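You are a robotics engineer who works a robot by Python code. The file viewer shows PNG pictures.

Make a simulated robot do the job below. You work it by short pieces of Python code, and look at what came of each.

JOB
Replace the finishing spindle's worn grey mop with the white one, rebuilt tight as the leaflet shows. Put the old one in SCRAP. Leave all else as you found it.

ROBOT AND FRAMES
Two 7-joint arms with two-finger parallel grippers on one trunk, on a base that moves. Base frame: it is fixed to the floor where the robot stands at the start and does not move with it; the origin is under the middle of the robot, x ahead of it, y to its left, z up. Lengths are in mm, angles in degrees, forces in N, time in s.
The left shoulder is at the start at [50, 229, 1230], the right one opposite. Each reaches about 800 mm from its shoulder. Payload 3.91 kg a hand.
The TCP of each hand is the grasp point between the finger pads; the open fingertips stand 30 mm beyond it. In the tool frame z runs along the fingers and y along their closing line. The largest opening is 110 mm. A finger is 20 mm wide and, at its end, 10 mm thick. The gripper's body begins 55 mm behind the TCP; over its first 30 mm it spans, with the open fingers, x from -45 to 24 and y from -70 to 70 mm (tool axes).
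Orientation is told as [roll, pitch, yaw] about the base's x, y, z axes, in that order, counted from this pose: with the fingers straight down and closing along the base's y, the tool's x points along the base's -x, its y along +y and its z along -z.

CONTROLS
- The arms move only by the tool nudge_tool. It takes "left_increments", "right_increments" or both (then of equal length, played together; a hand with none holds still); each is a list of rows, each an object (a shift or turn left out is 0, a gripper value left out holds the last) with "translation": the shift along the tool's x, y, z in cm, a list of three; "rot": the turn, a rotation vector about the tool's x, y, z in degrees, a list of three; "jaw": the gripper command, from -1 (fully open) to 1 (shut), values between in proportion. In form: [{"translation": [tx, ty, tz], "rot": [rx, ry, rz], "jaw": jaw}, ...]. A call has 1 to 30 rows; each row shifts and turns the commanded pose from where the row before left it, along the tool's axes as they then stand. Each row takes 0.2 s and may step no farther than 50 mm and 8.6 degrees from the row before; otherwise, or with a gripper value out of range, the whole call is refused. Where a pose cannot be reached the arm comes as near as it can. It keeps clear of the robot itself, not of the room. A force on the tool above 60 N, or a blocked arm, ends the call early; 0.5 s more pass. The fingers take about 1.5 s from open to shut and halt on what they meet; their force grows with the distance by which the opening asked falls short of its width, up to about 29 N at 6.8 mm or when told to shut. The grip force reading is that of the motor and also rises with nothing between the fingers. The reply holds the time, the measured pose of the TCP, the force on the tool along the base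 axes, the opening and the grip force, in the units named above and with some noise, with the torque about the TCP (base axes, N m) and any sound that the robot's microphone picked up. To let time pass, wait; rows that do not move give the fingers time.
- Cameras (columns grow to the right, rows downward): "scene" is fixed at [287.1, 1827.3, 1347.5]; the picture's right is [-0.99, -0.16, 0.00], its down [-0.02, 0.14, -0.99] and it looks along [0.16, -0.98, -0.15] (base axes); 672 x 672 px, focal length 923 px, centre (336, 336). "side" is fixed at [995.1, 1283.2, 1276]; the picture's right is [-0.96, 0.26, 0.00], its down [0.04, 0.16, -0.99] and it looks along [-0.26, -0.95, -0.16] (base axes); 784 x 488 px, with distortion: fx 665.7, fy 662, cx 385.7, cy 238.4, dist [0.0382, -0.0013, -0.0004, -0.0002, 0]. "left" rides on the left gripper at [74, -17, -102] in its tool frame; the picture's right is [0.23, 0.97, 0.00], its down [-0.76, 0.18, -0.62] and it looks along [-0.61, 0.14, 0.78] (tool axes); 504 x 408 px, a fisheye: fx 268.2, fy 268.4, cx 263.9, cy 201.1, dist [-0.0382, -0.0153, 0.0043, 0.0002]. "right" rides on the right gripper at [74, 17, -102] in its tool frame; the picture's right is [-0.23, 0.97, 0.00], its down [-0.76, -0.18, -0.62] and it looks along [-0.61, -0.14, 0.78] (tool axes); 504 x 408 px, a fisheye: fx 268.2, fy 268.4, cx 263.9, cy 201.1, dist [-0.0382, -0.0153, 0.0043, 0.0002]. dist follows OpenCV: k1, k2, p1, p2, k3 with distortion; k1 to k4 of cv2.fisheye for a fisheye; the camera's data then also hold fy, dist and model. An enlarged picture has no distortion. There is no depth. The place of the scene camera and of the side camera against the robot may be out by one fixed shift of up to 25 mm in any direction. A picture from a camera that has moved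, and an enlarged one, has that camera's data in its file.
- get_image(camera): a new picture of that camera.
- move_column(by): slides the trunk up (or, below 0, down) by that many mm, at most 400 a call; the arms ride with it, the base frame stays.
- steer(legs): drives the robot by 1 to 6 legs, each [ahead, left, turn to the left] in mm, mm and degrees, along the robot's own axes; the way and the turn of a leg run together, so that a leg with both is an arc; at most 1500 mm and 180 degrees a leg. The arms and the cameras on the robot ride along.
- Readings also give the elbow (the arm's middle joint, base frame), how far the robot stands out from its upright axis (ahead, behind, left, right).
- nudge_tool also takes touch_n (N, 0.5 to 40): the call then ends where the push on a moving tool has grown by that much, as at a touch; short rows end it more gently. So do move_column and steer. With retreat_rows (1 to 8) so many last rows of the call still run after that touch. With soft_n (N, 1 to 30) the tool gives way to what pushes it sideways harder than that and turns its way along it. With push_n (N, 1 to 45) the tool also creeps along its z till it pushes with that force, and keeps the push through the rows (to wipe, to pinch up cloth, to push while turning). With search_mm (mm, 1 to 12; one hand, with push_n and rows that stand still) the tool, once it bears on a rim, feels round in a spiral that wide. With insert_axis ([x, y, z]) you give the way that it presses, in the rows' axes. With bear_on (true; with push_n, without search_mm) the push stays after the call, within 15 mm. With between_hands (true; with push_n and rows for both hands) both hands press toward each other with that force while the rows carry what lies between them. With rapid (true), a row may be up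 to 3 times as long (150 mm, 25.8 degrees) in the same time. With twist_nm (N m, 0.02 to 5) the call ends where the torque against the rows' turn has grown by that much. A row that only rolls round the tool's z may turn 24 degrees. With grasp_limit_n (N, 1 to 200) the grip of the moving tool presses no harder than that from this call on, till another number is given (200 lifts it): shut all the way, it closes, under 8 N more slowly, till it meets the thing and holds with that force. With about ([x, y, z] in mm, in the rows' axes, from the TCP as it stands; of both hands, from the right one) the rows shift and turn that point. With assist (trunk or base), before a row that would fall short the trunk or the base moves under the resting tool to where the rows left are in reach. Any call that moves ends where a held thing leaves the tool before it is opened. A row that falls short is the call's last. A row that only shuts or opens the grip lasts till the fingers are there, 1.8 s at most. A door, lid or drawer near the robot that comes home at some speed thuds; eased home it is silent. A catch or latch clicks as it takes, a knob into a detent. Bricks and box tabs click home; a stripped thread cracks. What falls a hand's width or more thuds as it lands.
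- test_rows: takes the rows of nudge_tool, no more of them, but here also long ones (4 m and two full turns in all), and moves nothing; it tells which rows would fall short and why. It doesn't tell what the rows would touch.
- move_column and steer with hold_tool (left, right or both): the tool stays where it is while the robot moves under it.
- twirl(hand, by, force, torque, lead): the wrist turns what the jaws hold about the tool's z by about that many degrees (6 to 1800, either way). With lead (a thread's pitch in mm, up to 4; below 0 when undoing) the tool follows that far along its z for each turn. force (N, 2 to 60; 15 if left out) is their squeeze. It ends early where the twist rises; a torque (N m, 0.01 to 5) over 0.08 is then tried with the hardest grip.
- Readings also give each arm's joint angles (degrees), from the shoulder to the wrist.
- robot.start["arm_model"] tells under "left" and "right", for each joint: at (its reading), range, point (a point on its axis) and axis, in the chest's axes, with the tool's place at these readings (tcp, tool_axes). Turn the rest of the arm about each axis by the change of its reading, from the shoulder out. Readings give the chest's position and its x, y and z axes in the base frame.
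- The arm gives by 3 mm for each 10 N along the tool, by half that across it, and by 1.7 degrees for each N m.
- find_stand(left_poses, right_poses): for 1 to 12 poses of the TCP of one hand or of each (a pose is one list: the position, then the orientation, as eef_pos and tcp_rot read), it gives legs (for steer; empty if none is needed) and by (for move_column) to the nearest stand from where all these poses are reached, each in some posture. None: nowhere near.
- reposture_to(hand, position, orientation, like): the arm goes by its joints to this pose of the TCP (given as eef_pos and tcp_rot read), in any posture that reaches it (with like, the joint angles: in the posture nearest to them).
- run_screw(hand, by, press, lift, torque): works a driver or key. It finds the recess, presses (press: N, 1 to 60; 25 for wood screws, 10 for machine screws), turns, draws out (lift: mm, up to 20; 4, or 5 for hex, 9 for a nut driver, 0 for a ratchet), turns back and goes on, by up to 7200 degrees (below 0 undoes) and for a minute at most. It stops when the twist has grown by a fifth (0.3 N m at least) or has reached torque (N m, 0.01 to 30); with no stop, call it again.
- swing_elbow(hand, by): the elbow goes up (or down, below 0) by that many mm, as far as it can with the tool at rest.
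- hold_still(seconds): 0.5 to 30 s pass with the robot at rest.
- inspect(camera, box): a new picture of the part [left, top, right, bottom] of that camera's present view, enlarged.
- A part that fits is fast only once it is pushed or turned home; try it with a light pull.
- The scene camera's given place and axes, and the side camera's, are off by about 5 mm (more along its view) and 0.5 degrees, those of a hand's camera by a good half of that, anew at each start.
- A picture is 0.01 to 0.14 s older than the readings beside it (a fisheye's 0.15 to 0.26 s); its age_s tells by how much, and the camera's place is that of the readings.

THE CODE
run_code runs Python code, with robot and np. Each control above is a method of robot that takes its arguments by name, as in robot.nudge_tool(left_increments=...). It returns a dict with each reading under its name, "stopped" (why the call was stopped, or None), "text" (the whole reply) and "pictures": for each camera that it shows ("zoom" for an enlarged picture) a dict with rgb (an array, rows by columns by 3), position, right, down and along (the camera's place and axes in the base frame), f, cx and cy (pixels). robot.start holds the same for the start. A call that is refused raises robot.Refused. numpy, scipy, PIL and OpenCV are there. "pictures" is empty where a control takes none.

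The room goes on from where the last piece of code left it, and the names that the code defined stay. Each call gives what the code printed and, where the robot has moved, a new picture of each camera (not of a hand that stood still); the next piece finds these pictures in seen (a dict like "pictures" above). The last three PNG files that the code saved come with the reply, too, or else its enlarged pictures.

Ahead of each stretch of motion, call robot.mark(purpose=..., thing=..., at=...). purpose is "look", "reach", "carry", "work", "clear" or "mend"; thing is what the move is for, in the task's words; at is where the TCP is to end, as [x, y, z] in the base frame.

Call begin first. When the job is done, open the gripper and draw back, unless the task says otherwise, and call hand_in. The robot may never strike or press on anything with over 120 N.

Request:
begin()

```text
The code runs in /workdir/runs/start0.
time_s: 0.0
left_eef_pos: [348.3, 46.0, 1237.6]
left_tcp_rot: [0.0, 0.0, -0.1]
left_wrist_force: [1.3, 0.1, 0.5]
left_moment: [0.02, 0.02, -0.01]
left_gripper_width: 109.8
left_grip_force: 0.0
left_joint angles: [107.4, 21.9, -71.5, 105.0, -66.8, 108.9, -90.4]
left_elbow: [329.1, 328.6, 1323.5]
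right_eef_pos: [302.4, -323.8, 1176.5]
right_tcp_rot: [0.1, 0.0, -0.1]
right_wrist_force: [-1.0, 0.4, 0.0]
right_moment: [-0.04, 0.03, 0.02]
right_gripper_width: 110.0
right_grip_force: 0.0
right_joint angles: [-3.7, 109.2, 24.8, 128.1, -62.1, 93.5, -136.0]
right_elbow: [76.8, -520.7, 1338.3]
trunk travel left (down, up): [-450.0, 53.0]
robot x, y, heading: [-1.4, 3.8, 0.0]
stands out: [403.0, 295.0, 389.0, 591.0]
chest position: [0.1, -1.3, 1228.6]
chest axes: [[1.0, 0.0, 0.0], [0.0, 1.0, 0.0], [0.0, 0.0, 1.0]]
at 0 s; pictures: scene, right, left, side
```

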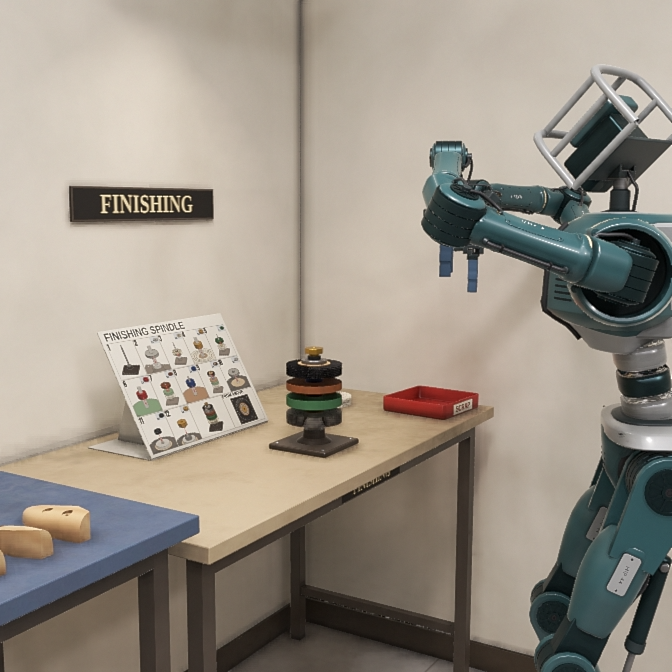

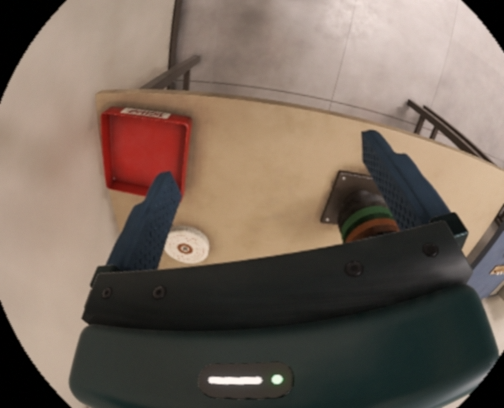

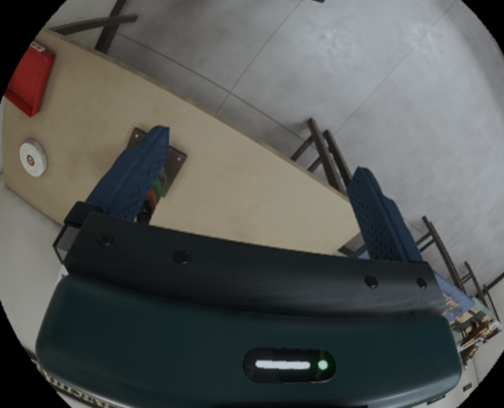

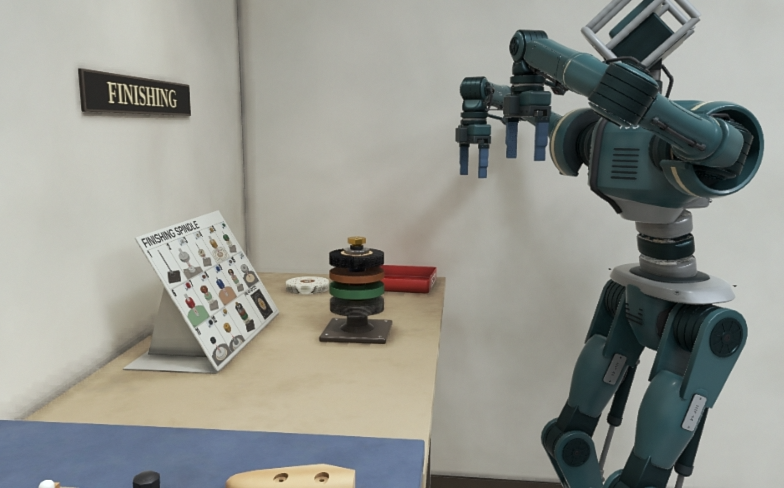

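```python
from PIL import Image
import cv2
print(robot.start.keys())
def zoom(cam, box, name=None):
    r = robot.inspect(camera=cam, box=box)
    p = r['pictures']['zoom']
    if name: Image.fromarray(p['rgb']).save(name)
    return p
z1=zoom('scene',[90,300,280,470],'a.png')
z2=zoom('scene',[255,335,375,465],'b.png')
z3=zoom('side',[300,225,410,350],'c.png')
print({k:v for k,v in z1.items() if k!='rgb'}, z1['rgb'].shape)
for c,p in robot.start['pictures'].items():
    print(c,{k:v for k,v in p.items() if k!='rgb'})
print(robot.start['arm_model'])
```

```text
dict_keys(['stopped', 'text', 'time_s', 'left_eef_pos', 'left_tcp_rot', 'left_wrist_force', 'left_moment', 'left_gripper_width', 'left_grip_force', 'left_joint angles', 'left_elbow', 'right_eef_pos', 'right_tcp_rot', 'right_wrist_force', 'right_moment', 'right_gripper_width', 'right_grip_force', 'right_joint angles', 'right_elbow', 'trunk travel left (down, up)', 'robot x, y, heading', 'stands out', 'chest position', 'chest axes', 'pictures', 'arm_model'])
{'position': array([ 287.1, 1827.3, 1347.5]), 'right': array([-0.9865, -0.1635,  0.    ]), 'down': array([-0.0238,  0.1434, -0.9894]), 'along': array([ 0.1618, -0.9761, -0.1454]), 'f': 3265.0, 'cx': 870.1, 'cy': 162.7, 'age_s': 0.053} (672, 672, 3)
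scene {'position': array([ 287.1, 1827.3, 1347.5]), 'right': array([-0.9865, -0.1635,  0.    ]), 'down': array([-0.0238,  0.1434, -0.9894]), 'along': array([ 0.1618, -0.9761, -0.1454]), 'f': 923.2, 'cx': 336.0, 'cy': 336.0, 'age_s': 0.053}
right {'position': array([ 230.5, -307.8, 1279.5]), 'right': array([2.287e-01, 9.736e-01, 1.000e-04]), 'down': array([ 0.7614, -0.1789,  0.6231]), 'along': array([ 0.6066, -0.1424, -0.7821]), 'f': 268.2, 'cx': 263.9, 'cy': 201.1, 'fy': 268.4, 'dist': array([-0.0382, -0.0153,  0.0043,  0.0002]), 'model': 'fisheye', 'age_s': 0.231}
left {'position': array([ 274.6,   29.5, 1340.6]), 'right': array([-0.2267,  0.974 , -0.0012]), 'down': array([0.7609, 0.1778, 0.6239]), 'along': array([ 0.6079,  0.1405, -0.7815]), 'f': 268.2, 'cx': 263.9, 'cy': 201.1, 'fy': 268.4, 'dist': array([-0.0382, -0.0153,  0.0043,  0.0002]), 'model': 'fisheye', 'age_s': 0.171}
side {'position': array([ 995.1, 1283.2, 1276. ]), 'right': array([-0.9649,  0.2625,  0.    ]), 'down': array([ 0.0427,  0.1569, -0.9867]), 'along': array([-0.259 , -0.9521, -0.1626]), 'f': 665.7, 'cx': 385.7, 'cy': 238.4, 'fy': 662.0, 'dist': array([ 0.0382, -0.0013, -0.0004, -0.0002,  0.    ]), 'model': 'radial', 'age_s': 0.077}
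{'left': {'at': [107.41, 21.94, -71.48, 104.99, -66.77, 108.85, -90.37], 'range': [[-66.0, 170.0], [-23.0, 147.0], [-147.0, 147.0], [2.0, 144.0], [-164.0, 164.0], [-115.0, 115.0], [-172.0, 172.0]], 'point': [[50.0, 164.6, 0.0], [50.0, 229.0, 0.0], [132.3, 263.8, 25.8], [329.2, 327.2, 94.2], [348.1, 239.1, 132.8], [349.3, 46.0, 198.7], [349.4, 46.0, 143.7]], 'axis': [[0.0, -1.0, 0.0], [-0.2993, 0.0, 0.9542], [-0.8851, -0.3736, -0.2776], [0.397, -0.2946, -0.8692], [-0.0059, 0.9462, -0.3234], [1.0, 0.0065, 0.0008], [-0.0008, 0.0003, 1.0]], 'slides': [False, False, False, False, False, False, False], 'tcp': [349.5, 46.0, 8.7], 'tool_axes': [[-1.0, 0.0, -0.0008], [0.0, 1.0, -0.0003], [0.0008, -0.0003, -1.0]]}, 'right': {'at': [-3.66, 109.23, 24.81, 128.15, -62.12, 93.54, -136.04], 'range': [[-66.0, 170.0], [-23.0, 147.0], [-147.0, 147.0], [2.0, 144.0], [-164.0, 164.0], [-115.0, 115.0], [-172.0, 172.0]], 'point': [[50.0, -164.6, 0.0], [50.0, -229.0, 0.0], [52.0, -316.8, 30.6], [75.1, -518.9, 108.6], [156.0, -465.7, 123.9], [302.8, -324.5, 136.7], [302.8, -324.5, 81.7]], 'axis': [[0.0, -1.0, 0.0], [-0.998, 0.0, 0.0638], [0.021, -0.9442, 0.3286], [-0.3641, 0.2989, 0.8821], [0.7193, 0.6919, 0.0624], [-0.6933, 0.7207, -0.0002], [0.0006, 0.0002, -1.0]], 'slides': [False, False, False, False, False, False, False], 'tcp': [302.9, -324.5, -53.3], 'tool_axes': [[-1.0, 0.0013, -0.0006], [0.0013, 1.0, 0.0002], [0.0006, 0.0002, -1.0]]}}
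at 0 s; pictures: a.png, b.png, c.png
```

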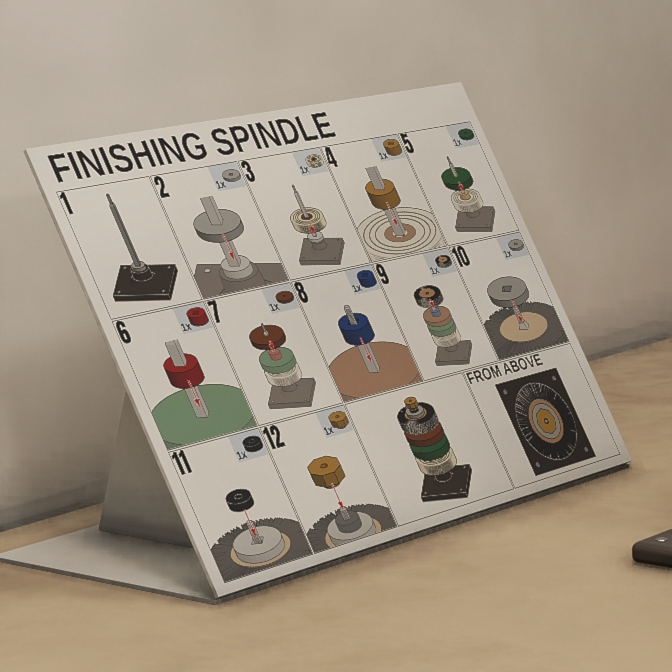

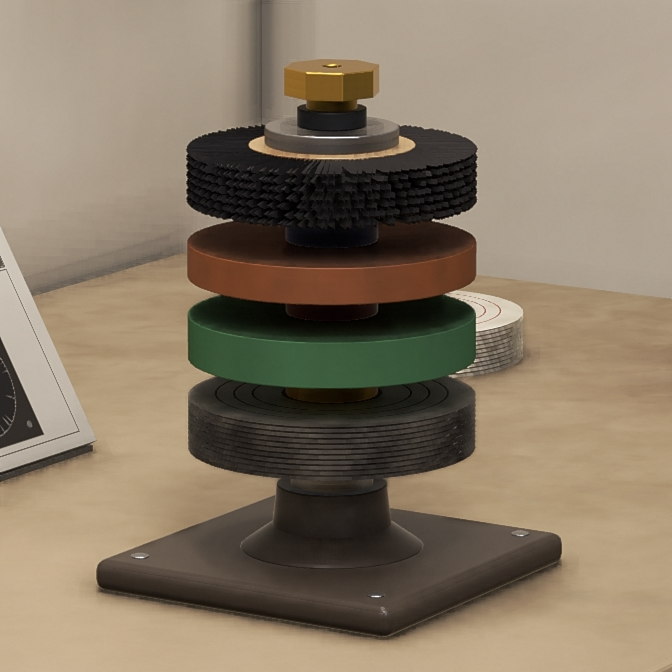

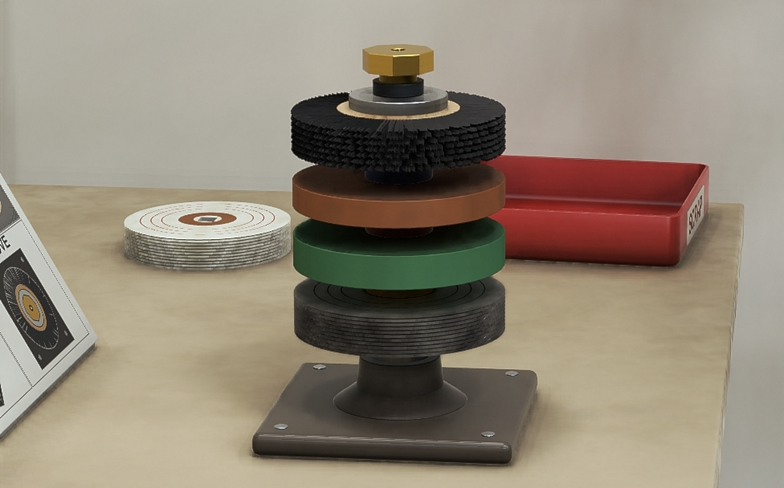

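```python
z1=zoom('scene',[100,335,180,415],'a.png')
z2=zoom('scene',[165,320,250,405],'b.png')
z3=zoom('scene',[130,385,215,470],'c.png')
```

```text
at 0 s; pictures: a.png, b.png, c.png
```

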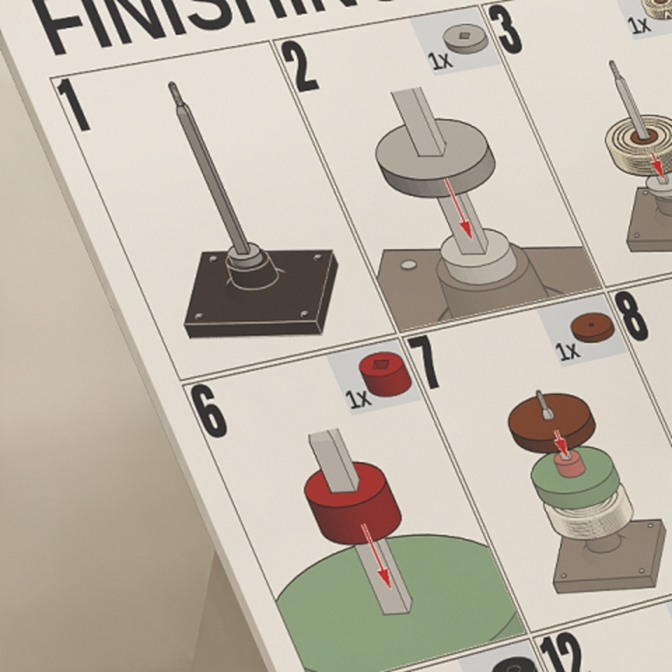

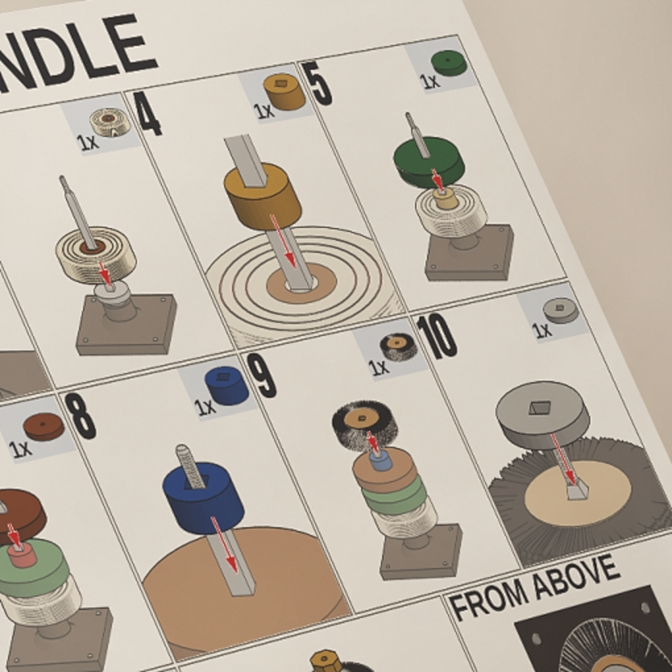

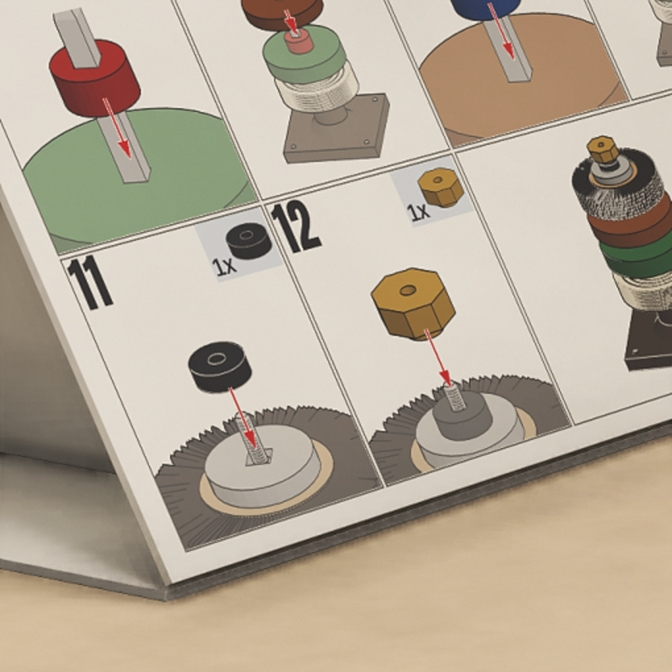

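```python
z1=zoom('scene',[280,340,350,410],'a.png')
z2=zoom('side',[320,228,400,278],'b.png')
z3=zoom('side',[275,262,339,302],'c.png')
for z in (z1,z2,z3): print({k:v for k,v in z.items() if k!='rgb'}, z['rgb'].shape)
```

```text
{'position': array([ 287.1, 1827.3, 1347.5]), 'right': array([-0.9865, -0.1635,  0.    ]), 'down': array([-0.0238,  0.1434, -0.9894]), 'along': array([ 0.1618, -0.9761, -0.1454]), 'f': 8862.3, 'cx': 537.6, 'cy': -38.4, 'age_s': 0.053} (672, 672, 3)
{'position': array([ 995.1, 1283.2, 1276. ]), 'right': array([-0.9649,  0.2625,  0.    ]), 'down': array([ 0.0427,  0.1569, -0.9867]), 'along': array([-0.259 , -0.9521, -0.1626]), 'f': 6472.5, 'cx': 641.3, 'cy': 101.4, 'age_s': 0.077} (488, 784, 3)
{'position': array([ 995.1, 1283.2, 1276. ]), 'right': array([-0.9649,  0.2625,  0.    ]), 'down': array([ 0.0427,  0.1569, -0.9867]), 'along': array([-0.259 , -0.9521, -0.1626]), 'f': 8087.2, 'cx': 1347.0, 'cy': -288.1, 'age_s': 0.077} (488, 784, 3)
at 0 s; pictures: a.png, b.png, c.png
```

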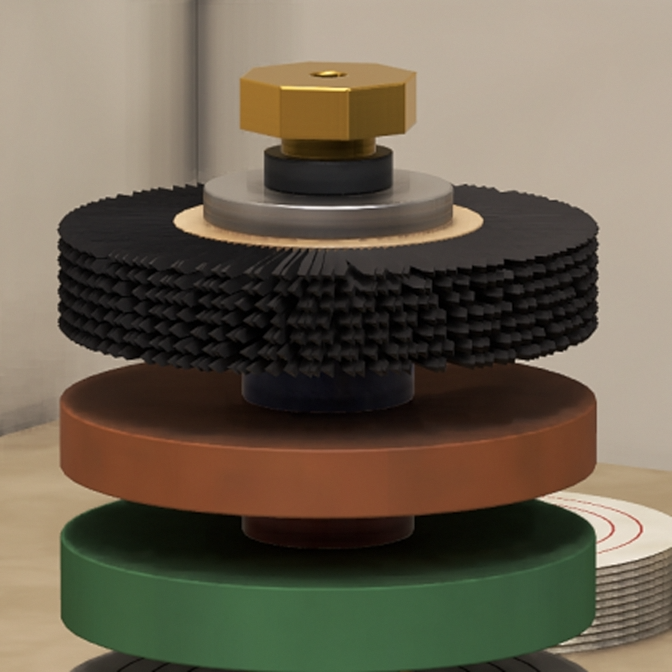

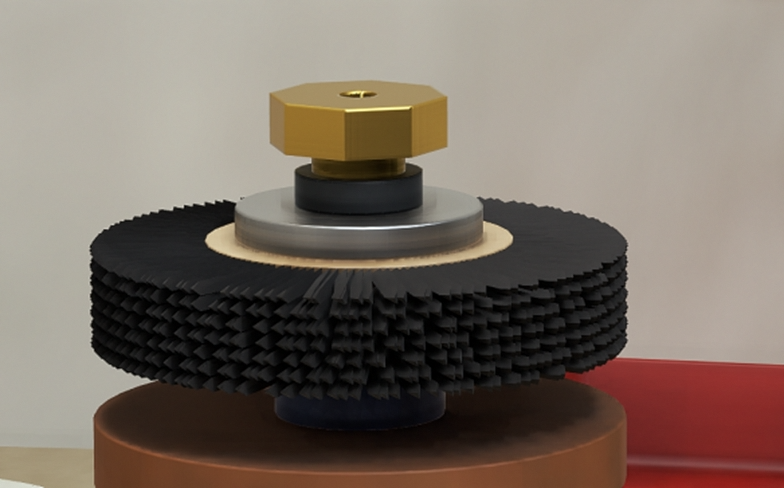

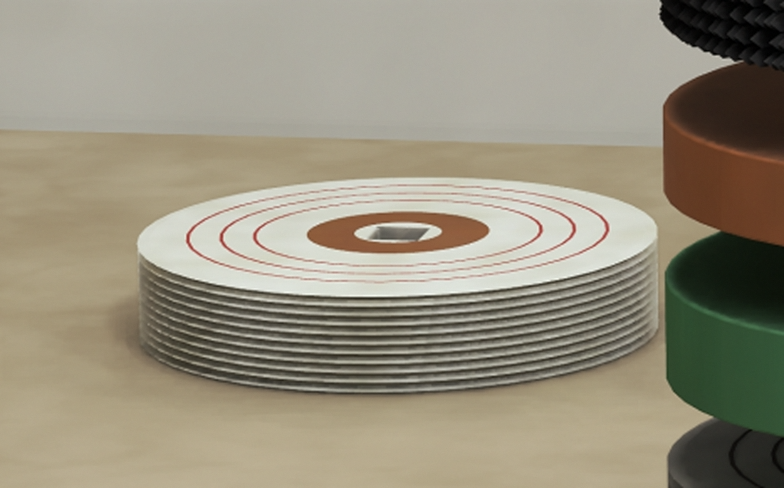

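```python
from scipy.spatial.transform import Rotation as Rot
from scipy.optimize import least_squares
np.set_printoptions(precision=2, suppress=True, linewidth=160)
def ray(p,u,v):
    fx=p['f']; fy=p.get('fy',fx)
    m=p.get('model')
    if m=='fisheye':
        K=np.array([[fx,0,p['cx']],[0,fy,p['cy']],[0,0,1.]])
        x,y=cv2.fisheye.undistortPoints(np.array([[[u,v]]],float),K,np.array(p['dist'],float))[0,0]
    elif m=='radial':
        K=np.array([[fx,0,p['cx']],[0,fy,p['cy']],[0,0,1.]])
        x,y=cv2.undistortPoints(np.array([[[u,v]]],float),K,np.array(p['dist'],float))[0,0]
    else:
        x=(u-p['cx'])/fx; y=(v-p['cy'])/fy
    d=x*np.array(p['right'])+y*np.array(p['down'])+np.array(p['along'])
    return np.array(p['position'],float), d/np.linalg.norm(d)
def proj(p,P):
    P=np.atleast_2d(np.array(P,float))-np.array(p['position'])
    M=np.array([p['right'],p['down'],p['along']]).T
    Q=np.linalg.solve(M,P.T).T
    fx=p['f']; fy=p.get('fy',fx); m=p.get('model')
    K=np.array([[fx,0,p['cx']],[0,fy,p['cy']],[0,0,1.]])
    if m=='fisheye':
        uv=cv2.fisheye.projectPoints(Q.reshape(-1,1,3).copy(),np.zeros(3),np.zeros(3),K,np.array(p['dist'],float))[0].reshape(-1,2)
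    elif m=='radial':
        uv=cv2.projectPoints(Q.copy(),np.zeros(3),np.zeros(3),K,np.array(p['dist'],float))[0].reshape(-1,2)
    else:
        uv=np.c_[fx*Q[:,0]/Q[:,2]+p['cx'],fy*Q[:,1]/Q[:,2]+p['cy']]
    return uv
def tri(*rays):
    A=np.zeros((3,3)); b=np.zeros(3)
    for o,d in rays:
        M=np.eye(3)-np.outer(d,d); A+=M; b+=M@o
    P=np.linalg.solve(A,b)
    return P,[round(float(np.linalg.norm(np.cross(P-o,d))),1) for o,d in rays]
def onz(p,u,v,z):
    o,d=ray(p,u,v); return o+d*(z-o[2])/d[2]
S0=robot.start['pictures']
zs_top,zd_top,zd_mop=z1,z2,z3
print('nut top',tri(ray(z1,328,73),ray(z2,358,93)))
za=zoom('right',[300,150,420,260],'a.png')
zb=zoom('right',[80,80,240,280],'b.png')
zc=zoom('left',[100,110,210,230],'c.png')
for z in (za,zb,zc): print({k:v for k,v in z.items() if k!='rgb'}, z['rgb'].shape)
```

```text
nut top (array([ 667.65, -171.8 , 1027.41]), [5.0, 5.0])
{'position': array([ 230.5, -307.8, 1279.5]), 'right': array([0.23, 0.97, 0.  ]), 'down': array([ 0.76, -0.18,  0.62]), 'along': array([ 0.61, -0.14, -0.78]), 'f': 914.0, 'cx': -123.9, 'cy': 235.5, 'age_s': 0.231} (504, 504, 3)
{'position': array([ 230.5, -307.8, 1279.5]), 'right': array([0.23, 0.97, 0.  ]), 'down': array([ 0.76, -0.18,  0.62]), 'along': array([ 0.61, -0.14, -0.78]), 'f': 501.8, 'cx': 512.5, 'cy': 313.4, 'age_s': 0.231} (504, 504, 3)
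{'position': array([ 274.6,   29.5, 1340.6]), 'right': array([-0.23,  0.97, -0.  ]), 'down': array([0.76, 0.18, 0.62]), 'along': array([ 0.61,  0.14, -0.78]), 'f': 908.1, 'cx': 689.7, 'cy': 385.5, 'age_s': 0.171} (504, 504, 3)
at 0 s; pictures: a.png, b.png, c.png
```

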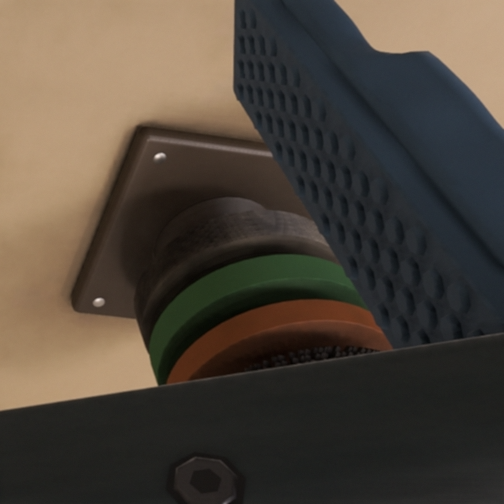

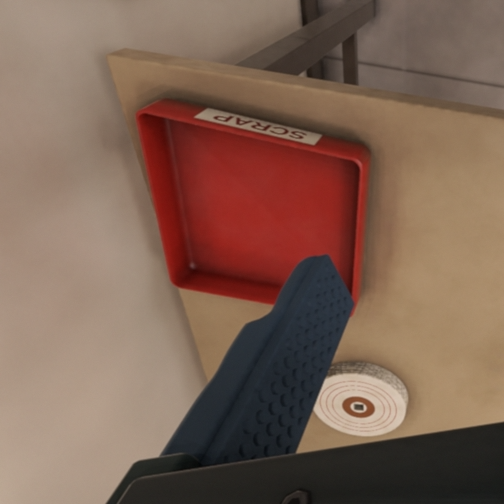

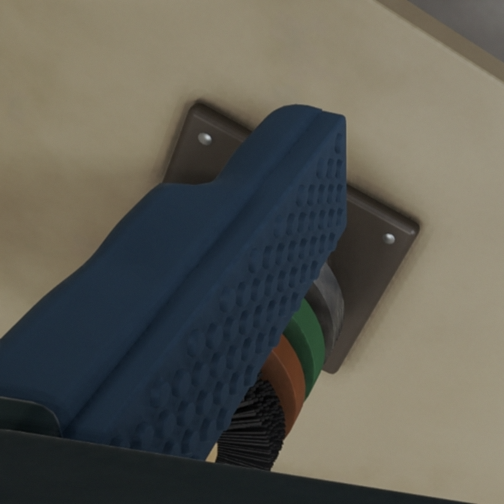

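```python
zr_base,zr_tray,zl_base=za,zb,zc
zs_base=zoom('scene',[262,385,366,489],'a.png')
zd_base=zoom('side',[310,298,400,354],'b.png')
zl_mop=zoom('left',[10,130,60,185],'c.png')
```

```text
at 0 s; pictures: a.png, b.png, c.png
```

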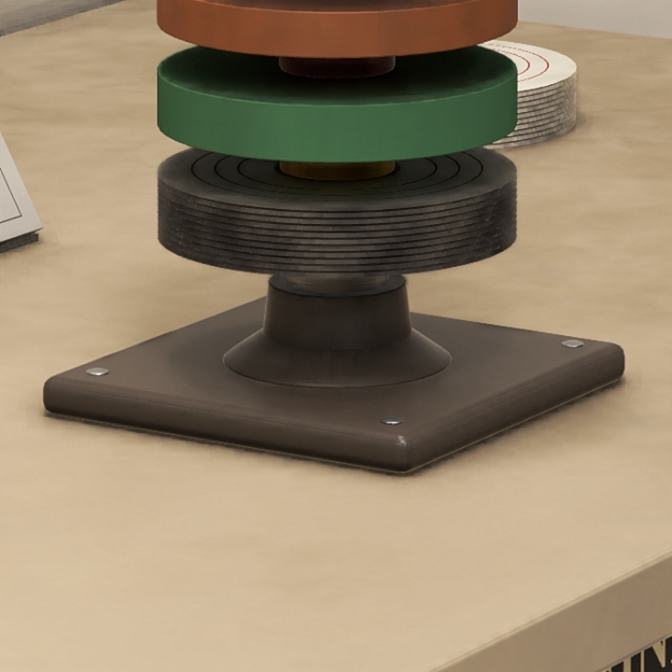

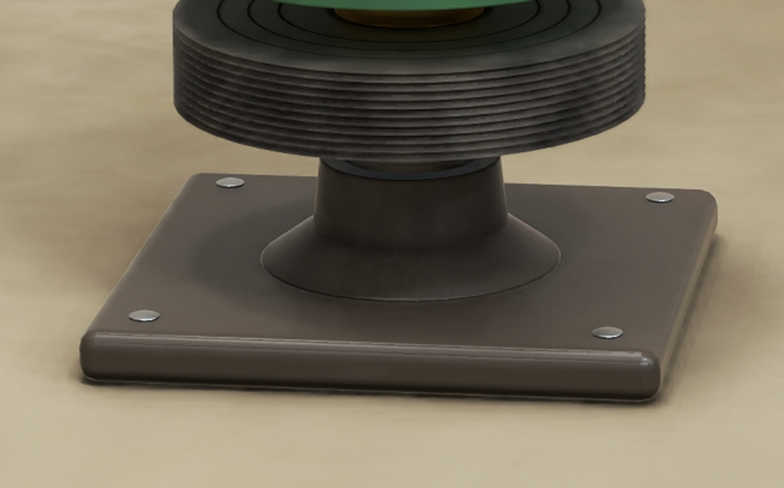

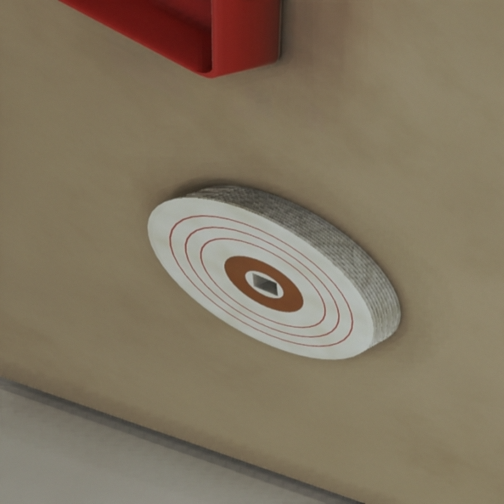

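```python
zs_fing=zoom('scene',[410,210,510,310],'a.png')
zd_fing=zoom('side',[435,105,565,186],'b.png')
zr_mop=zoom('right',[158,216,216,274],'c.png')
```

```text
at 0 s; pictures: a.png, b.png, c.png
```

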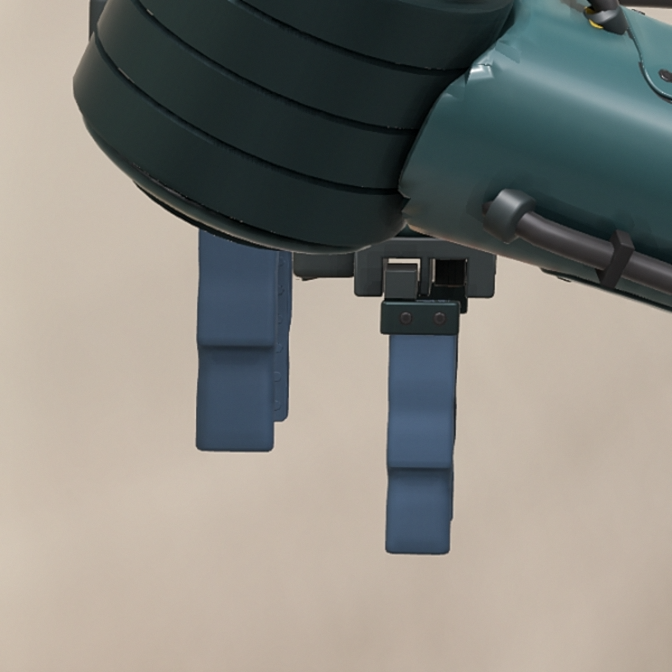

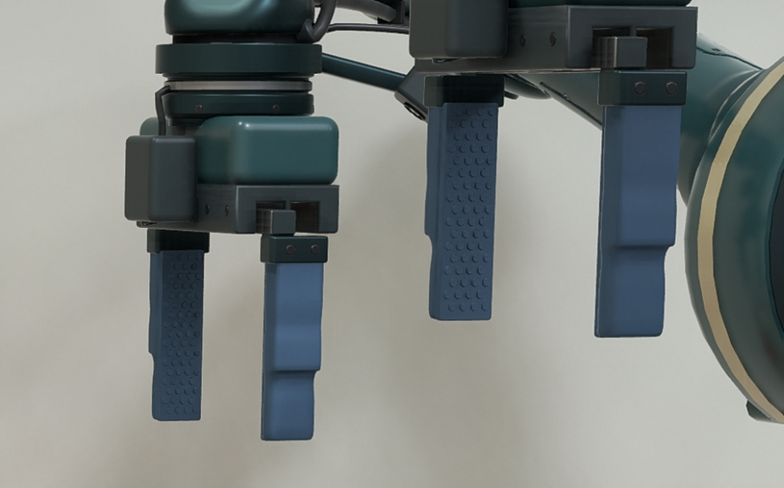

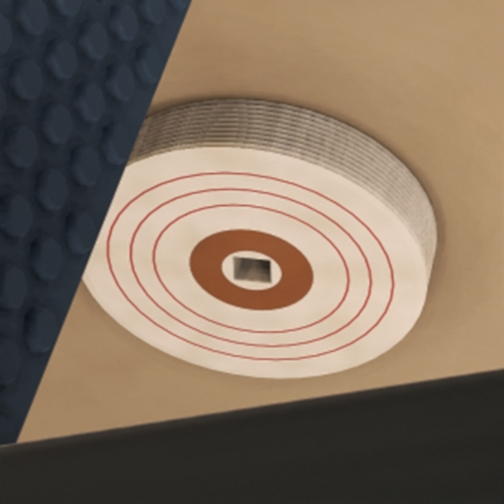

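```python
def Rtool(rpy):
    return Rot.from_euler('xyz',rpy,degrees=True).as_matrix()@np.diag([-1,1,-1.])
def corr(p,c,cam):
    # c: 6 params: shift (cam axes for hand cams / base for fixed), rot deg (cam axes)
    q=dict(p)
    M=np.array([p['right'],p['down'],p['along']],float).T
    U,_,Vt=np.linalg.svd(M); M=U@Vt
    M2=M@Rot.from_rotvec(c[3:6],degrees=True).as_matrix()
    q['position']=np.array(p['position'])+(M@c[:3] if cam in('left','right') else c[:3])
    q['right'],q['down'],q['along']=M2[:,0],M2[:,1],M2[:,2]
    return q
OBS=[('side',zd_base,'B',144,315),('side',zd_base,'A',607,332),('side',zd_base,'C',659,197),('side',zd_base,'D',230,182),
('scene',zs_base,'B',97,371),('scene',zs_base,'A',391,421),('scene',zs_base,'C',572,343),
('right',zr_base,'C',160,156),('right',zr_base,'D',98,302),('left',zl_base,'C',205,138),('left',zl_base,'A',389,238),
('side',zd_mop,'M',398,232),('left',zl_mop,'M',265,284),('right',zr_mop,'M',252,269),
('scene',zs_top,'N',328,73),('side',zd_top,'N',358,93)]
st=robot.start
def tp(h,v,s=st): return np.array(s[h+'_eef_pos'])+Rtool(s[h+'_tcp_rot'])@np.array(v,float)
KN=[('scene',zs_fing,tp('left',[0,65,30]),234,450),('scene',zs_fing,tp('right',[0,65,30]),417,553),
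('side',zd_fing,tp('left',[0,65,30]),634,337),('side',zd_fing,tp('left',[0,-55,30]),465,320),('side',zd_fing,tp('right',[0,65,30]),291,440),('side',zd_fing,tp('right',[0,-55,30]),180,420)]
cams=['scene','side','left','right']
def unpack(x):
    C={c:x[6*i:6*i+6].copy() for i,c in enumerate(cams)}
    sh=x[24:27]
    C['scene'][:3]+=sh; C['side'][:3]+=sh
    cx,cy,zs,yaw,a,b,zn=x[27:34]
    R=Rot.from_euler('z',yaw,degrees=True).as_matrix()
    c0=np.array([cx,cy,zs])
    P={'A':c0+R@[-a,b,0],'B':c0+R@[a,b,0],'C':c0+R@[-a,-b,0],'D':c0+R@[a,-b,0],'N':np.array([cx,cy,zn]),'M':x[34:37]}
    return C,P
def perp(p,u,v,P):
    uv=proj(p,P)[0]; d=(P-p['position'])@p['along']
    return (uv-[u,v])*d/p['f']
def res(x):
    C,P=unpack(x); r=[]
    for cam,p,n,u,v in OBS: r+=list(perp(corr(p,C[cam],cam),u,v,P[n])/(0.4 if cam in('scene','side') else 0.8))
    for cam,p,Q,u,v in KN: r+=list(perp(corr(p,C[cam],cam),u,v,Q)/1.0)
    for i,c in enumerate(cams):
        s=(4,0.4) if i<2 else (2,0.25)
        r+=list(x[6*i:6*i+3]/s[0])+list(x[6*i+3:6*i+6]/s[1])
    r+=list(x[24:27]/12)
    return np.array(r)
x0=np.r_[np.zeros(27),667,-171,860,-20,50,50,1027,650,-550,870]
sol=least_squares(res,x0); CAL,PP=unpack(sol.x)
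print(sol.cost); print(CAL); print(PP); print(sol.x[27:])
cov=np.linalg.inv(sol.jac.T@sol.jac); print(np.sqrt(np.diag(cov))[27:])
print(res(sol.x)[:44].reshape(-1,2).T)
```

```text
5.199582919529997
{'scene': array([-9.59, -4.65, -4.55,  0.15,  0.32, -0.18]), 'side': array([-9.04, -5.27, -3.76, -0.18,  0.47,  0.01]), 'left': array([ 0.07,  0.82, -0.06, -0.13, -0.05, -0.12]), 'right': array([ 0.11, -1.41,  0.85,  0.28,  0.07, -0.08])}
{'A': array([613.24, -97.54, 811.52]), 'B': array([ 724.82, -142.85,  811.52]), 'C': array([ 567.84, -209.34,  811.52]), 'D': array([ 679.43, -254.65,  811.52]), 'N': array([ 646.33, -176.09, 1023.62]), 'M': array([ 689.6 , -628.79,  822.15])}
[ 646.33 -176.09  811.52  -22.1    60.22   60.33 1023.62  689.6  -628.79  822.15]
[1.36 1.93 1.65 0.19 0.3  0.4  0.94 1.69 3.42 1.84]
[[-0.03 -0.24  0.17  0.05 -0.43  0.14  0.37 -0.67  0.64  0.18 -0.08 -0.   -0.08  0.05  0.   -0.03 -0.05 -0.1  -0.32  0.32 -0.11  0.32]
 [-0.07 -0.25 -0.1   0.32  0.26 -0.68  0.41  0.43 -0.58 -0.04  0.09  0.01  0.12 -0.13 -0.07  0.07  0.83 -0.58 -0.02  0.08 -0.16  0.12]]
at 0 s; pictures: none, as the robot has not moved
```

```python
def cp(p,cam): return corr(p,CAL[cam],cam)
AX=PP['N'][:2].copy()
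def rim(p,cam,r,v,front=True,ax=None):
    # height of a circle of radius r whose nearest point shows at picture row v
    ax=AX if ax is None else ax
    q=cp(p,cam); d=q['position'][:2]-ax; d/=np.linalg.norm(d)
    xy=ax+d*r*(1 if front else -1)
    zz=np.linspace(780,1100,3201)
    vv=proj(q,np.c_[np.tile(xy,(len(zz),1)),zz])[:,1]
    return round(float(zz[np.argmin(abs(vv-v))]),1)
def wid(p,cam,px,z,ax=None):
    ax=AX if ax is None else ax
    q=cp(p,cam); return round(px*((np.r_[ax,z]-q['position'])@q['along'])/q['f'],1)
for n,px,z in [('nut',177,1018),('neck',96,1008),('washer',127,1000),('flange',250,995),('brush',540,980),('blue',172,960),('brown',535,940)]:
    print(n,wid(zs_top,'scene',px,z))
for n,r,v in [('nut top',20,88),('nut bot',20,139),('neck bot',11,160),('washer top',15,165),('washer bot',15,194),('flange top',29,206),('flange bot',29,237),('brush top',62.5,268),('brush bot',62.5,372),('blue bot',20,412),('brown top',62.5,448),('brown bot',62.5,518),('red bot',20,548),('green top',62.5,586)]:
    print(n,rim(zs_top,'scene',r,v))
for n,r,v in [('brown bot',62.5,56),('red bot',20,78),('green top',62.5,102),('green bot',62.5,162),('yellow bot',20,180),('mop top',62.5,208),('mop bot',62.5,273),('boss top',24,296)]:
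    print(n,rim(zs_base,'scene',r,v))
print('white mop', wid(zd_mop,'side',519,822,PP['M'][:2]), rim(zd_mop,'side',62.5,296,ax=PP['M'][:2]), rim(zd_mop,'side',62.5,393,ax=PP['M'][:2]))
TH=np.radians(-22.1); U=np.array([np.cos(TH),np.sin(TH),0]); V=np.array([-np.sin(TH),np.cos(TH),0])
def T(P): 
    P=np.array(P,float); d=P-np.r_[AX,0]; return np.array([d@U,d@V,P[2]])
def W(a,b,z): return np.r_[AX,0]+a*U+b*V+[0,0,z]
sc=cp(S0['scene'],'scene'); sd=cp(S0['side'],'side')
ZT=798.5
for n,uv in [('table FL',(209,549)),('table FR',(494,408)),('leaflet FL',(151,460)),('leaflet FR',(268,422)),('leaflet back',(89,447)),('table back',(0,465))]:
    print(n,T(onz(sc,*uv,ZT)))
print('table FR', T(onz(cp(zr_tray,'right'),108,55,ZT)), T(onz(cp(zr_tray,'right'),500,114,ZT)))
for uv in [(137,112),(368,160),(176,287)]:
    print('tray top',T(onz(cp(zr_tray,'right'),*uv,ZT+35)))
print('mop',T(PP['M']),'robot',T([0,0,0]))
zs_tray=zoom('scene',[375,345,505,475],'a.png')
zd_tray=zoom('side',[372,250,452,300],'b.png')
zs_rob=zoom('scene',[400,400,672,672],'c.png')
```

```text
nut 41.1
neck 22.3
washer 29.5
flange 58.1
brush 125.7
blue 40.1
brown 124.9
nut top 1023.2
nut bot 1011.4
neck bot 1005.0
washer top 1004.5
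washer bot 997.7
flange top 997.3
flange bot 990.1
brush top 988.9
brush bot 965.0
blue bot 947.4
brown top 947.5
brown bot 931.4
red bot 915.4
green top 915.6
brown bot 932.0
red bot 915.4
green top 916.2
green bot 895.5
yellow bot 879.5
mop top 879.6
mop bot 857.1
boss top 839.5
white mop 126.0 821.3 797.8
table FL [-196.66  617.72  798.5 ]
table FR [-199.42 -586.47  798.5 ]
leaflet FL [232.61 282.   798.5 ]
leaflet FR [ 221.66 -132.38  798.5 ]
leaflet back [422.84 276.16 798.5 ]
table back [473.18 477.09 798.5 ]
table FR [-189.47 -609.5   798.5 ] [-193.39 -267.49  798.5 ]
tray top [-156.93 -575.69  833.5 ]
tray top [-144.96 -381.07  833.5 ]
tray top [  30.82 -589.27  833.5 ]
mop [ 210.41 -403.16  822.15] robot [-665.09  -80.01    0.  ]
at 0 s; pictures: a.png, b.png, c.png
```

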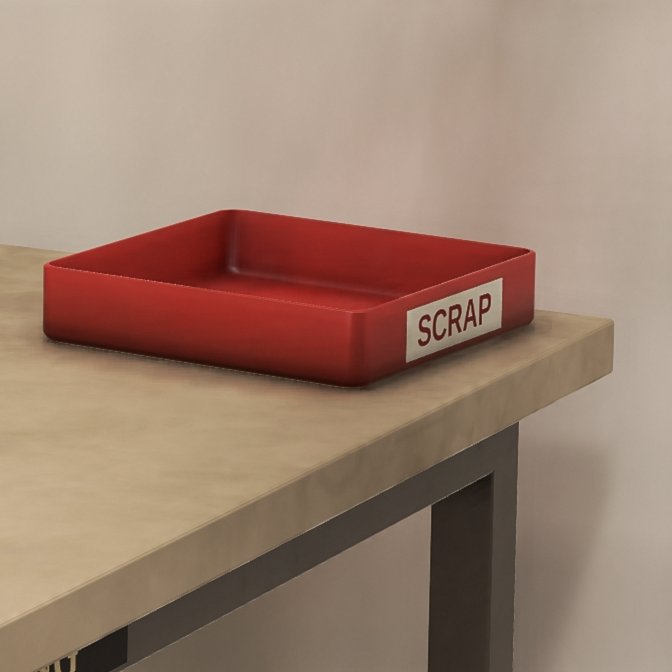

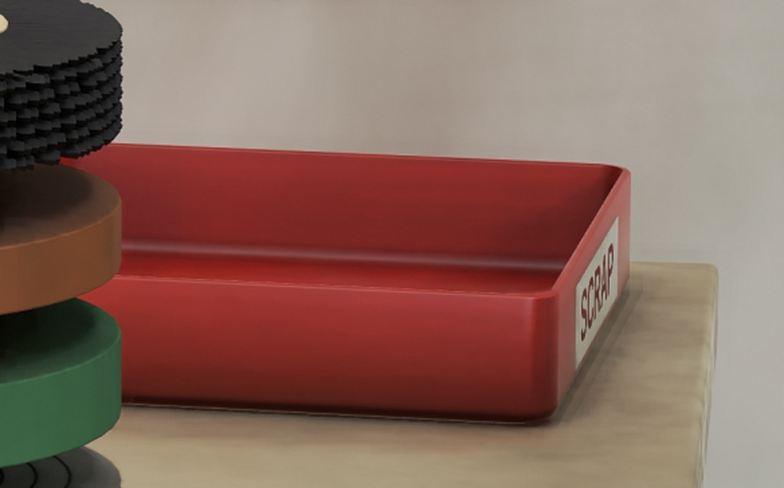

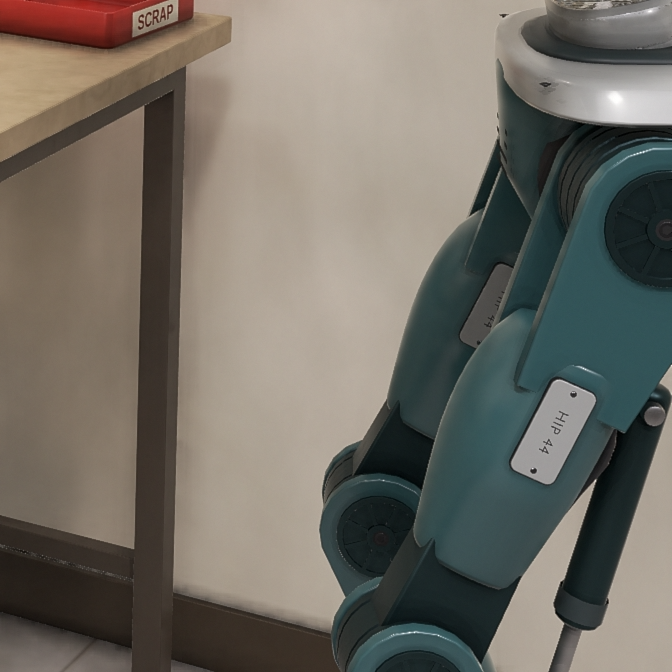

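```python
def onplane(p,u,v,n,c):
    o,d=ray(p,u,v); n=np.array(n,float); return o+d*(c-o@n)/(d@n)
print('floor/wall',T(onz(sc,330,628,0)),T(onz(sc,440,657,0)))
rr=cp(S0['right'],'right')
print('floor/wall right cam',T(onz(rr,182,5,0)),T(onz(rr,176,60,0)))
print('room corner',T(tri(ray(sc,300,200),ray(sd,243,170))[0]))
for n,uv,y in [('pelvis',(602,412),0),('chest',(542,290),0),('thighR',(560,545),-110),('kneeR',(530,600),-110),('kneeL',(535,650),110),('hipL',(603,490),110)]:
    print(n,onplane(sc,*uv,[0,1,0],y))
for n,uv,y in [('pelvis',(610,272),0),('chest',(590,170),0),('kneeR',(541,440),-110),('kneeL',(545,450),110)]:
    print(n,onplane(sd,*uv,[0,1,0],y))
r=robot.test_rows(right_increments=[{'translation':[-10,0,5]}]); print(r)
z=zoom('scene',[215,358,265,408],'a.png'); z=zoom('scene',[195,385,270,445],'b.png'); z=zoom('scene',[102,345,152,395],'c.png')
```

```text
floor/wall [ 360.63 -659.74    0.  ] [ -18.93 -670.47    0.  ]
floor/wall right cam [-415.83 -672.15    0.  ] [-126.7  -672.44    0.  ]
room corner [ 400.66 -502.92 1246.63]
pelvis [ 42.61   0.   940.96]
chest [ 165.46    0.   1177.53]
thighR [ 102.21 -110.    624.42]
kneeR [ 160.52 -110.    496.74]
kneeL [161.06 110.   492.6 ]
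hipL [ 48.54 110.   817.56]
pelvis [103.33   0.   949.1 ]
chest [ 167.76    0.   1179.95]
kneeR [ 196.32 -110.    503.74]
kneeL [311.33 110.   601.93]
{'stopped': None, 'text': 'every row is in reach', 'every row is in reach': '', 'pictures': {}}
at 0 s; pictures: scene, side, a.png, b.png, c.png
```

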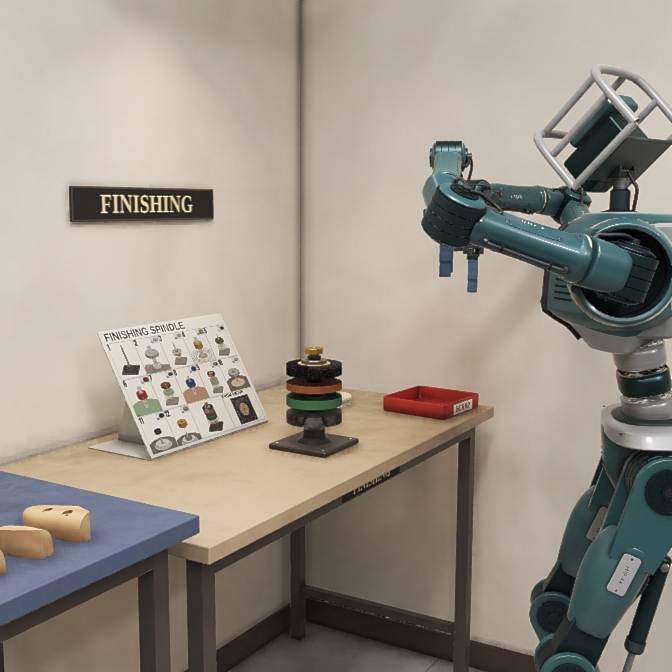

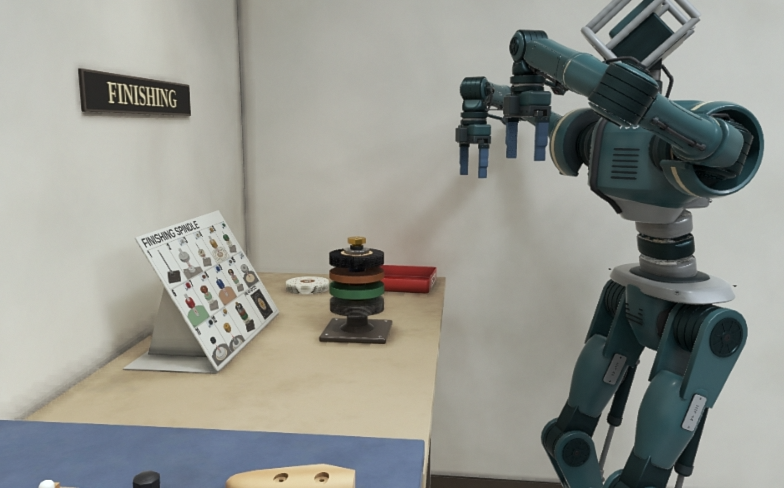

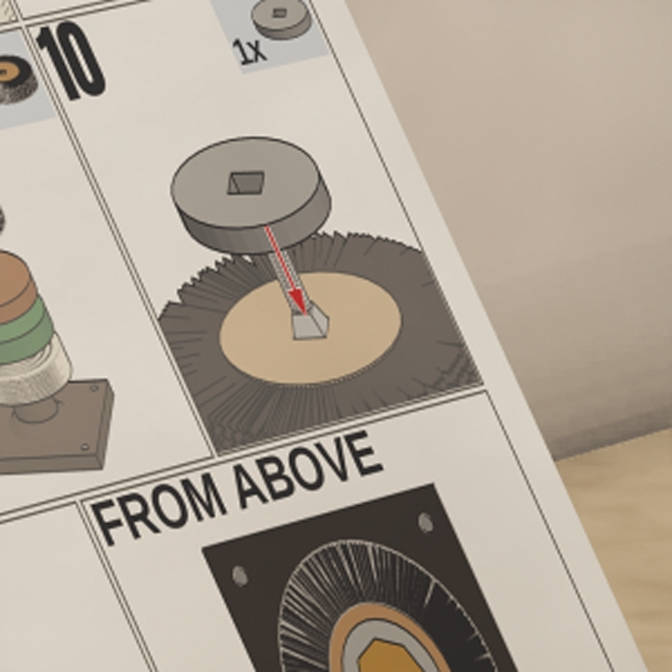

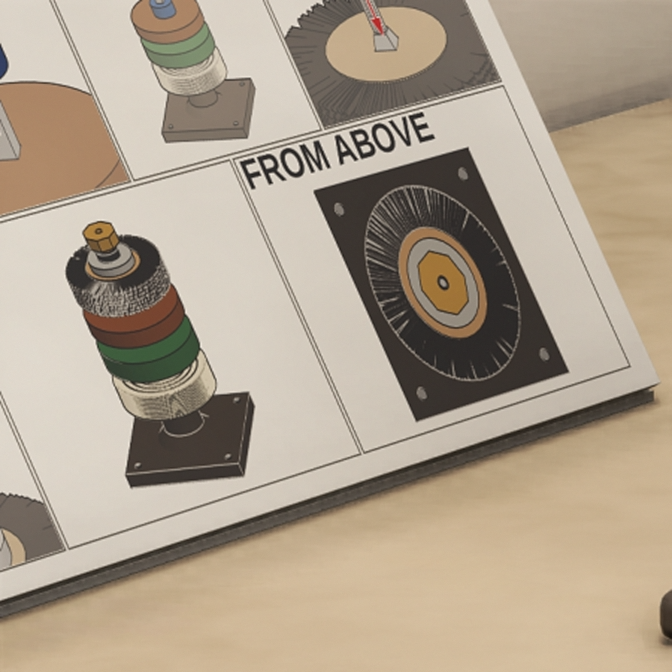

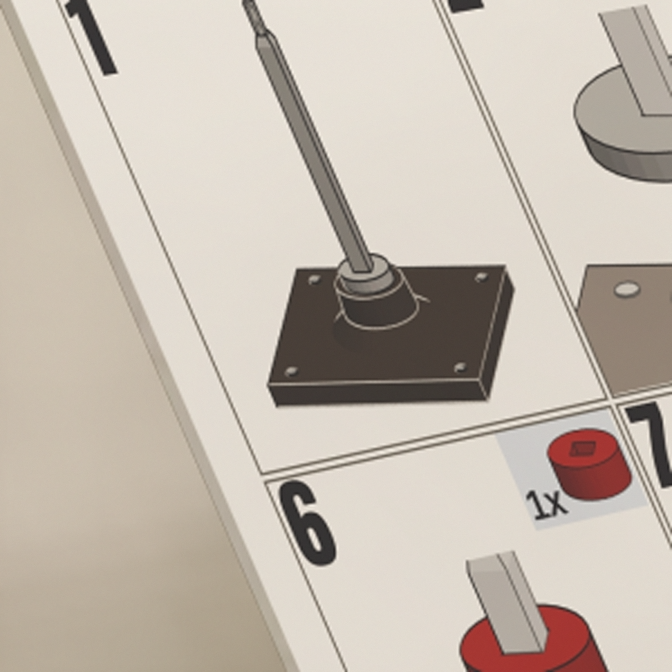

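```python
AM=robot.start['arm_model']
def fk(h,q):
    m=AM[h]; R=np.eye(3); t=np.zeros(3); pts=[]; axs=[]
    for i in range(7):
        p=R@np.array(m['point'][i])+t; a=R@np.array(m['axis'][i]); a/=np.linalg.norm(a)
        pts.append(p); axs.append(a)
        Ri=Rot.from_rotvec(a*np.radians(q[i]-m['at'][i])).as_matrix()
        R=Ri@R; t=Ri@(t-p)+p
    return R@np.array(m['tcp'])+t, R@np.array(m['tool_axes']).T, np.array(pts)
def ik(h,P,R,q0,elb=None,wq=0.002):
    lo,hi=np.array(AM[h]['range']).T
    def f(q):
        p,Rq,pts=fk(h,q)
        r=[(p-P),Rot.from_matrix(Rq@R.T).as_rotvec(degrees=True)*3,(q-q0)*wq]
        if elb is not None: r.append((pts[3]-elb)*0.01)
        return np.concatenate(r)
    s=least_squares(f,np.clip(q0,lo+3.1,hi-3.1),bounds=(lo+3,hi-3))
    p,Rq,pts=fk(h,s.x)
    return s.x,np.linalg.norm(f(s.x)[:6]),pts
def Rz(a): return Rot.from_euler('z',a,degrees=True).as_matrix()
def solveT(h,stand,zc,Pt,yawT,q0,elb=None,R=None):
    # stand=(u,v,heading) in table frame ; returns joints, error, elbow in table frame
    Rs=Rz(stand[2]); o=np.array([stand[0],stand[1],zc])
    P=Rs.T@(np.array(Pt,float)-o); Rr=Rs.T@(Rtool([0,0,yawT]) if R is None else R)
    q,e,pts=ik(h,P,Rr,np.array(q0,float),elb)
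    return q,round(e,1),Rs@pts[3]+o
for h in('left','right'):
    p,R,pts=fk(h,[0,0,0,2,0,0,0]); print(h,p,pts[3],pts[5]); print(R.T)
    p,R,pts=fk(h,[20,20,0,80,0,90,0]); print(h,p,pts[3],pts[5]); print(R.T)
    p,R,pts=fk(h,[20,20,0,80,90,90,0]); print(h,p,pts[3],pts[5]); print(R.T)
    p,R,pts=fk(h,[20,20,0,80,-90,90,0]); print(h,p,pts[3],pts[5]); print(R.T)
q=cp(zr_mop,'right'); c=np.array([T(onz(q,*uv,822)) for uv in [(233,256),(272,260),(272,283),(234,280)]]); print(c)
for i in range(4):
    d=c[(i+1)%4]-c[i]; print(np.linalg.norm(d),np.degrees(np.arctan2(d[1],d[0])))
```

```text
left [  67.23  229.09 -800.34] [  70.06  229.01 -309.95] [  60.6   229.11 -610.46]
[[-1.    0.   -0.03]
 [ 0.    1.    0.  ]
 [ 0.03  0.   -1.  ]]
left [436.75 295.64 -53.78] [ 168.47  335.02 -266.83] [ 465.88  359.65 -230.28]
[[ 0.98  0.06  0.18]
 [-0.12  0.94  0.32]
 [-0.15 -0.34  0.93]]
left [ 443.64  538.3  -169.27] [ 168.47  335.02 -266.83] [ 465.88  359.77 -230.35]
[[ 0.98  0.06  0.18]
 [ 0.15  0.34 -0.93]
 [-0.12  0.94  0.32]]
left [ 488.12  181.05 -291.48] [ 168.47  335.02 -266.83] [ 465.9   359.59 -230.4 ]
[[ 0.98  0.06  0.18]
 [-0.15 -0.34  0.93]
 [ 0.12 -0.94 -0.32]]
right [  67.04 -228.93 -800.39] [  69.96 -229.01 -309.95] [  60.34 -228.91 -610.51]
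[[-1.    0.   -0.03]
 [ 0.    1.    0.  ]
 [ 0.03  0.   -1.  ]]
right [ 436.67 -295.59  -54.  ] [ 168.37 -335.01 -266.86] [ 465.87 -359.54 -230.51]
[[ 0.98 -0.06  0.18]
 [ 0.12  0.94 -0.32]
 [-0.15  0.34  0.93]]
right [ 443.59 -538.02 -169.46] [ 168.37 -335.01 -266.86] [ 465.87 -359.46 -230.46]
[[ 0.98 -0.06  0.18]
 [-0.15  0.34  0.93]
 [-0.12 -0.94  0.32]]
right [ 488.01 -181.03 -291.46] [ 168.37 -335.01 -266.86] [ 465.86 -359.59 -230.43]
[[ 0.98 -0.06  0.18]
 [ 0.15 -0.34 -0.93]
 [ 0.12  0.94 -0.32]]
[[ 204.72 -409.78  822.  ]
 [ 204.71 -395.98  822.  ]
 [ 217.37 -396.29  822.  ]
 [ 217.86 -409.91  822.  ]]
13.80020746933995 90.05686353259856
12.66481814950382 -1.4096934248183985
13.626281696515996 -87.94790557919472
13.135853434036719 179.43769849056778
at 0 s; pictures: none, as the robot has not moved
```

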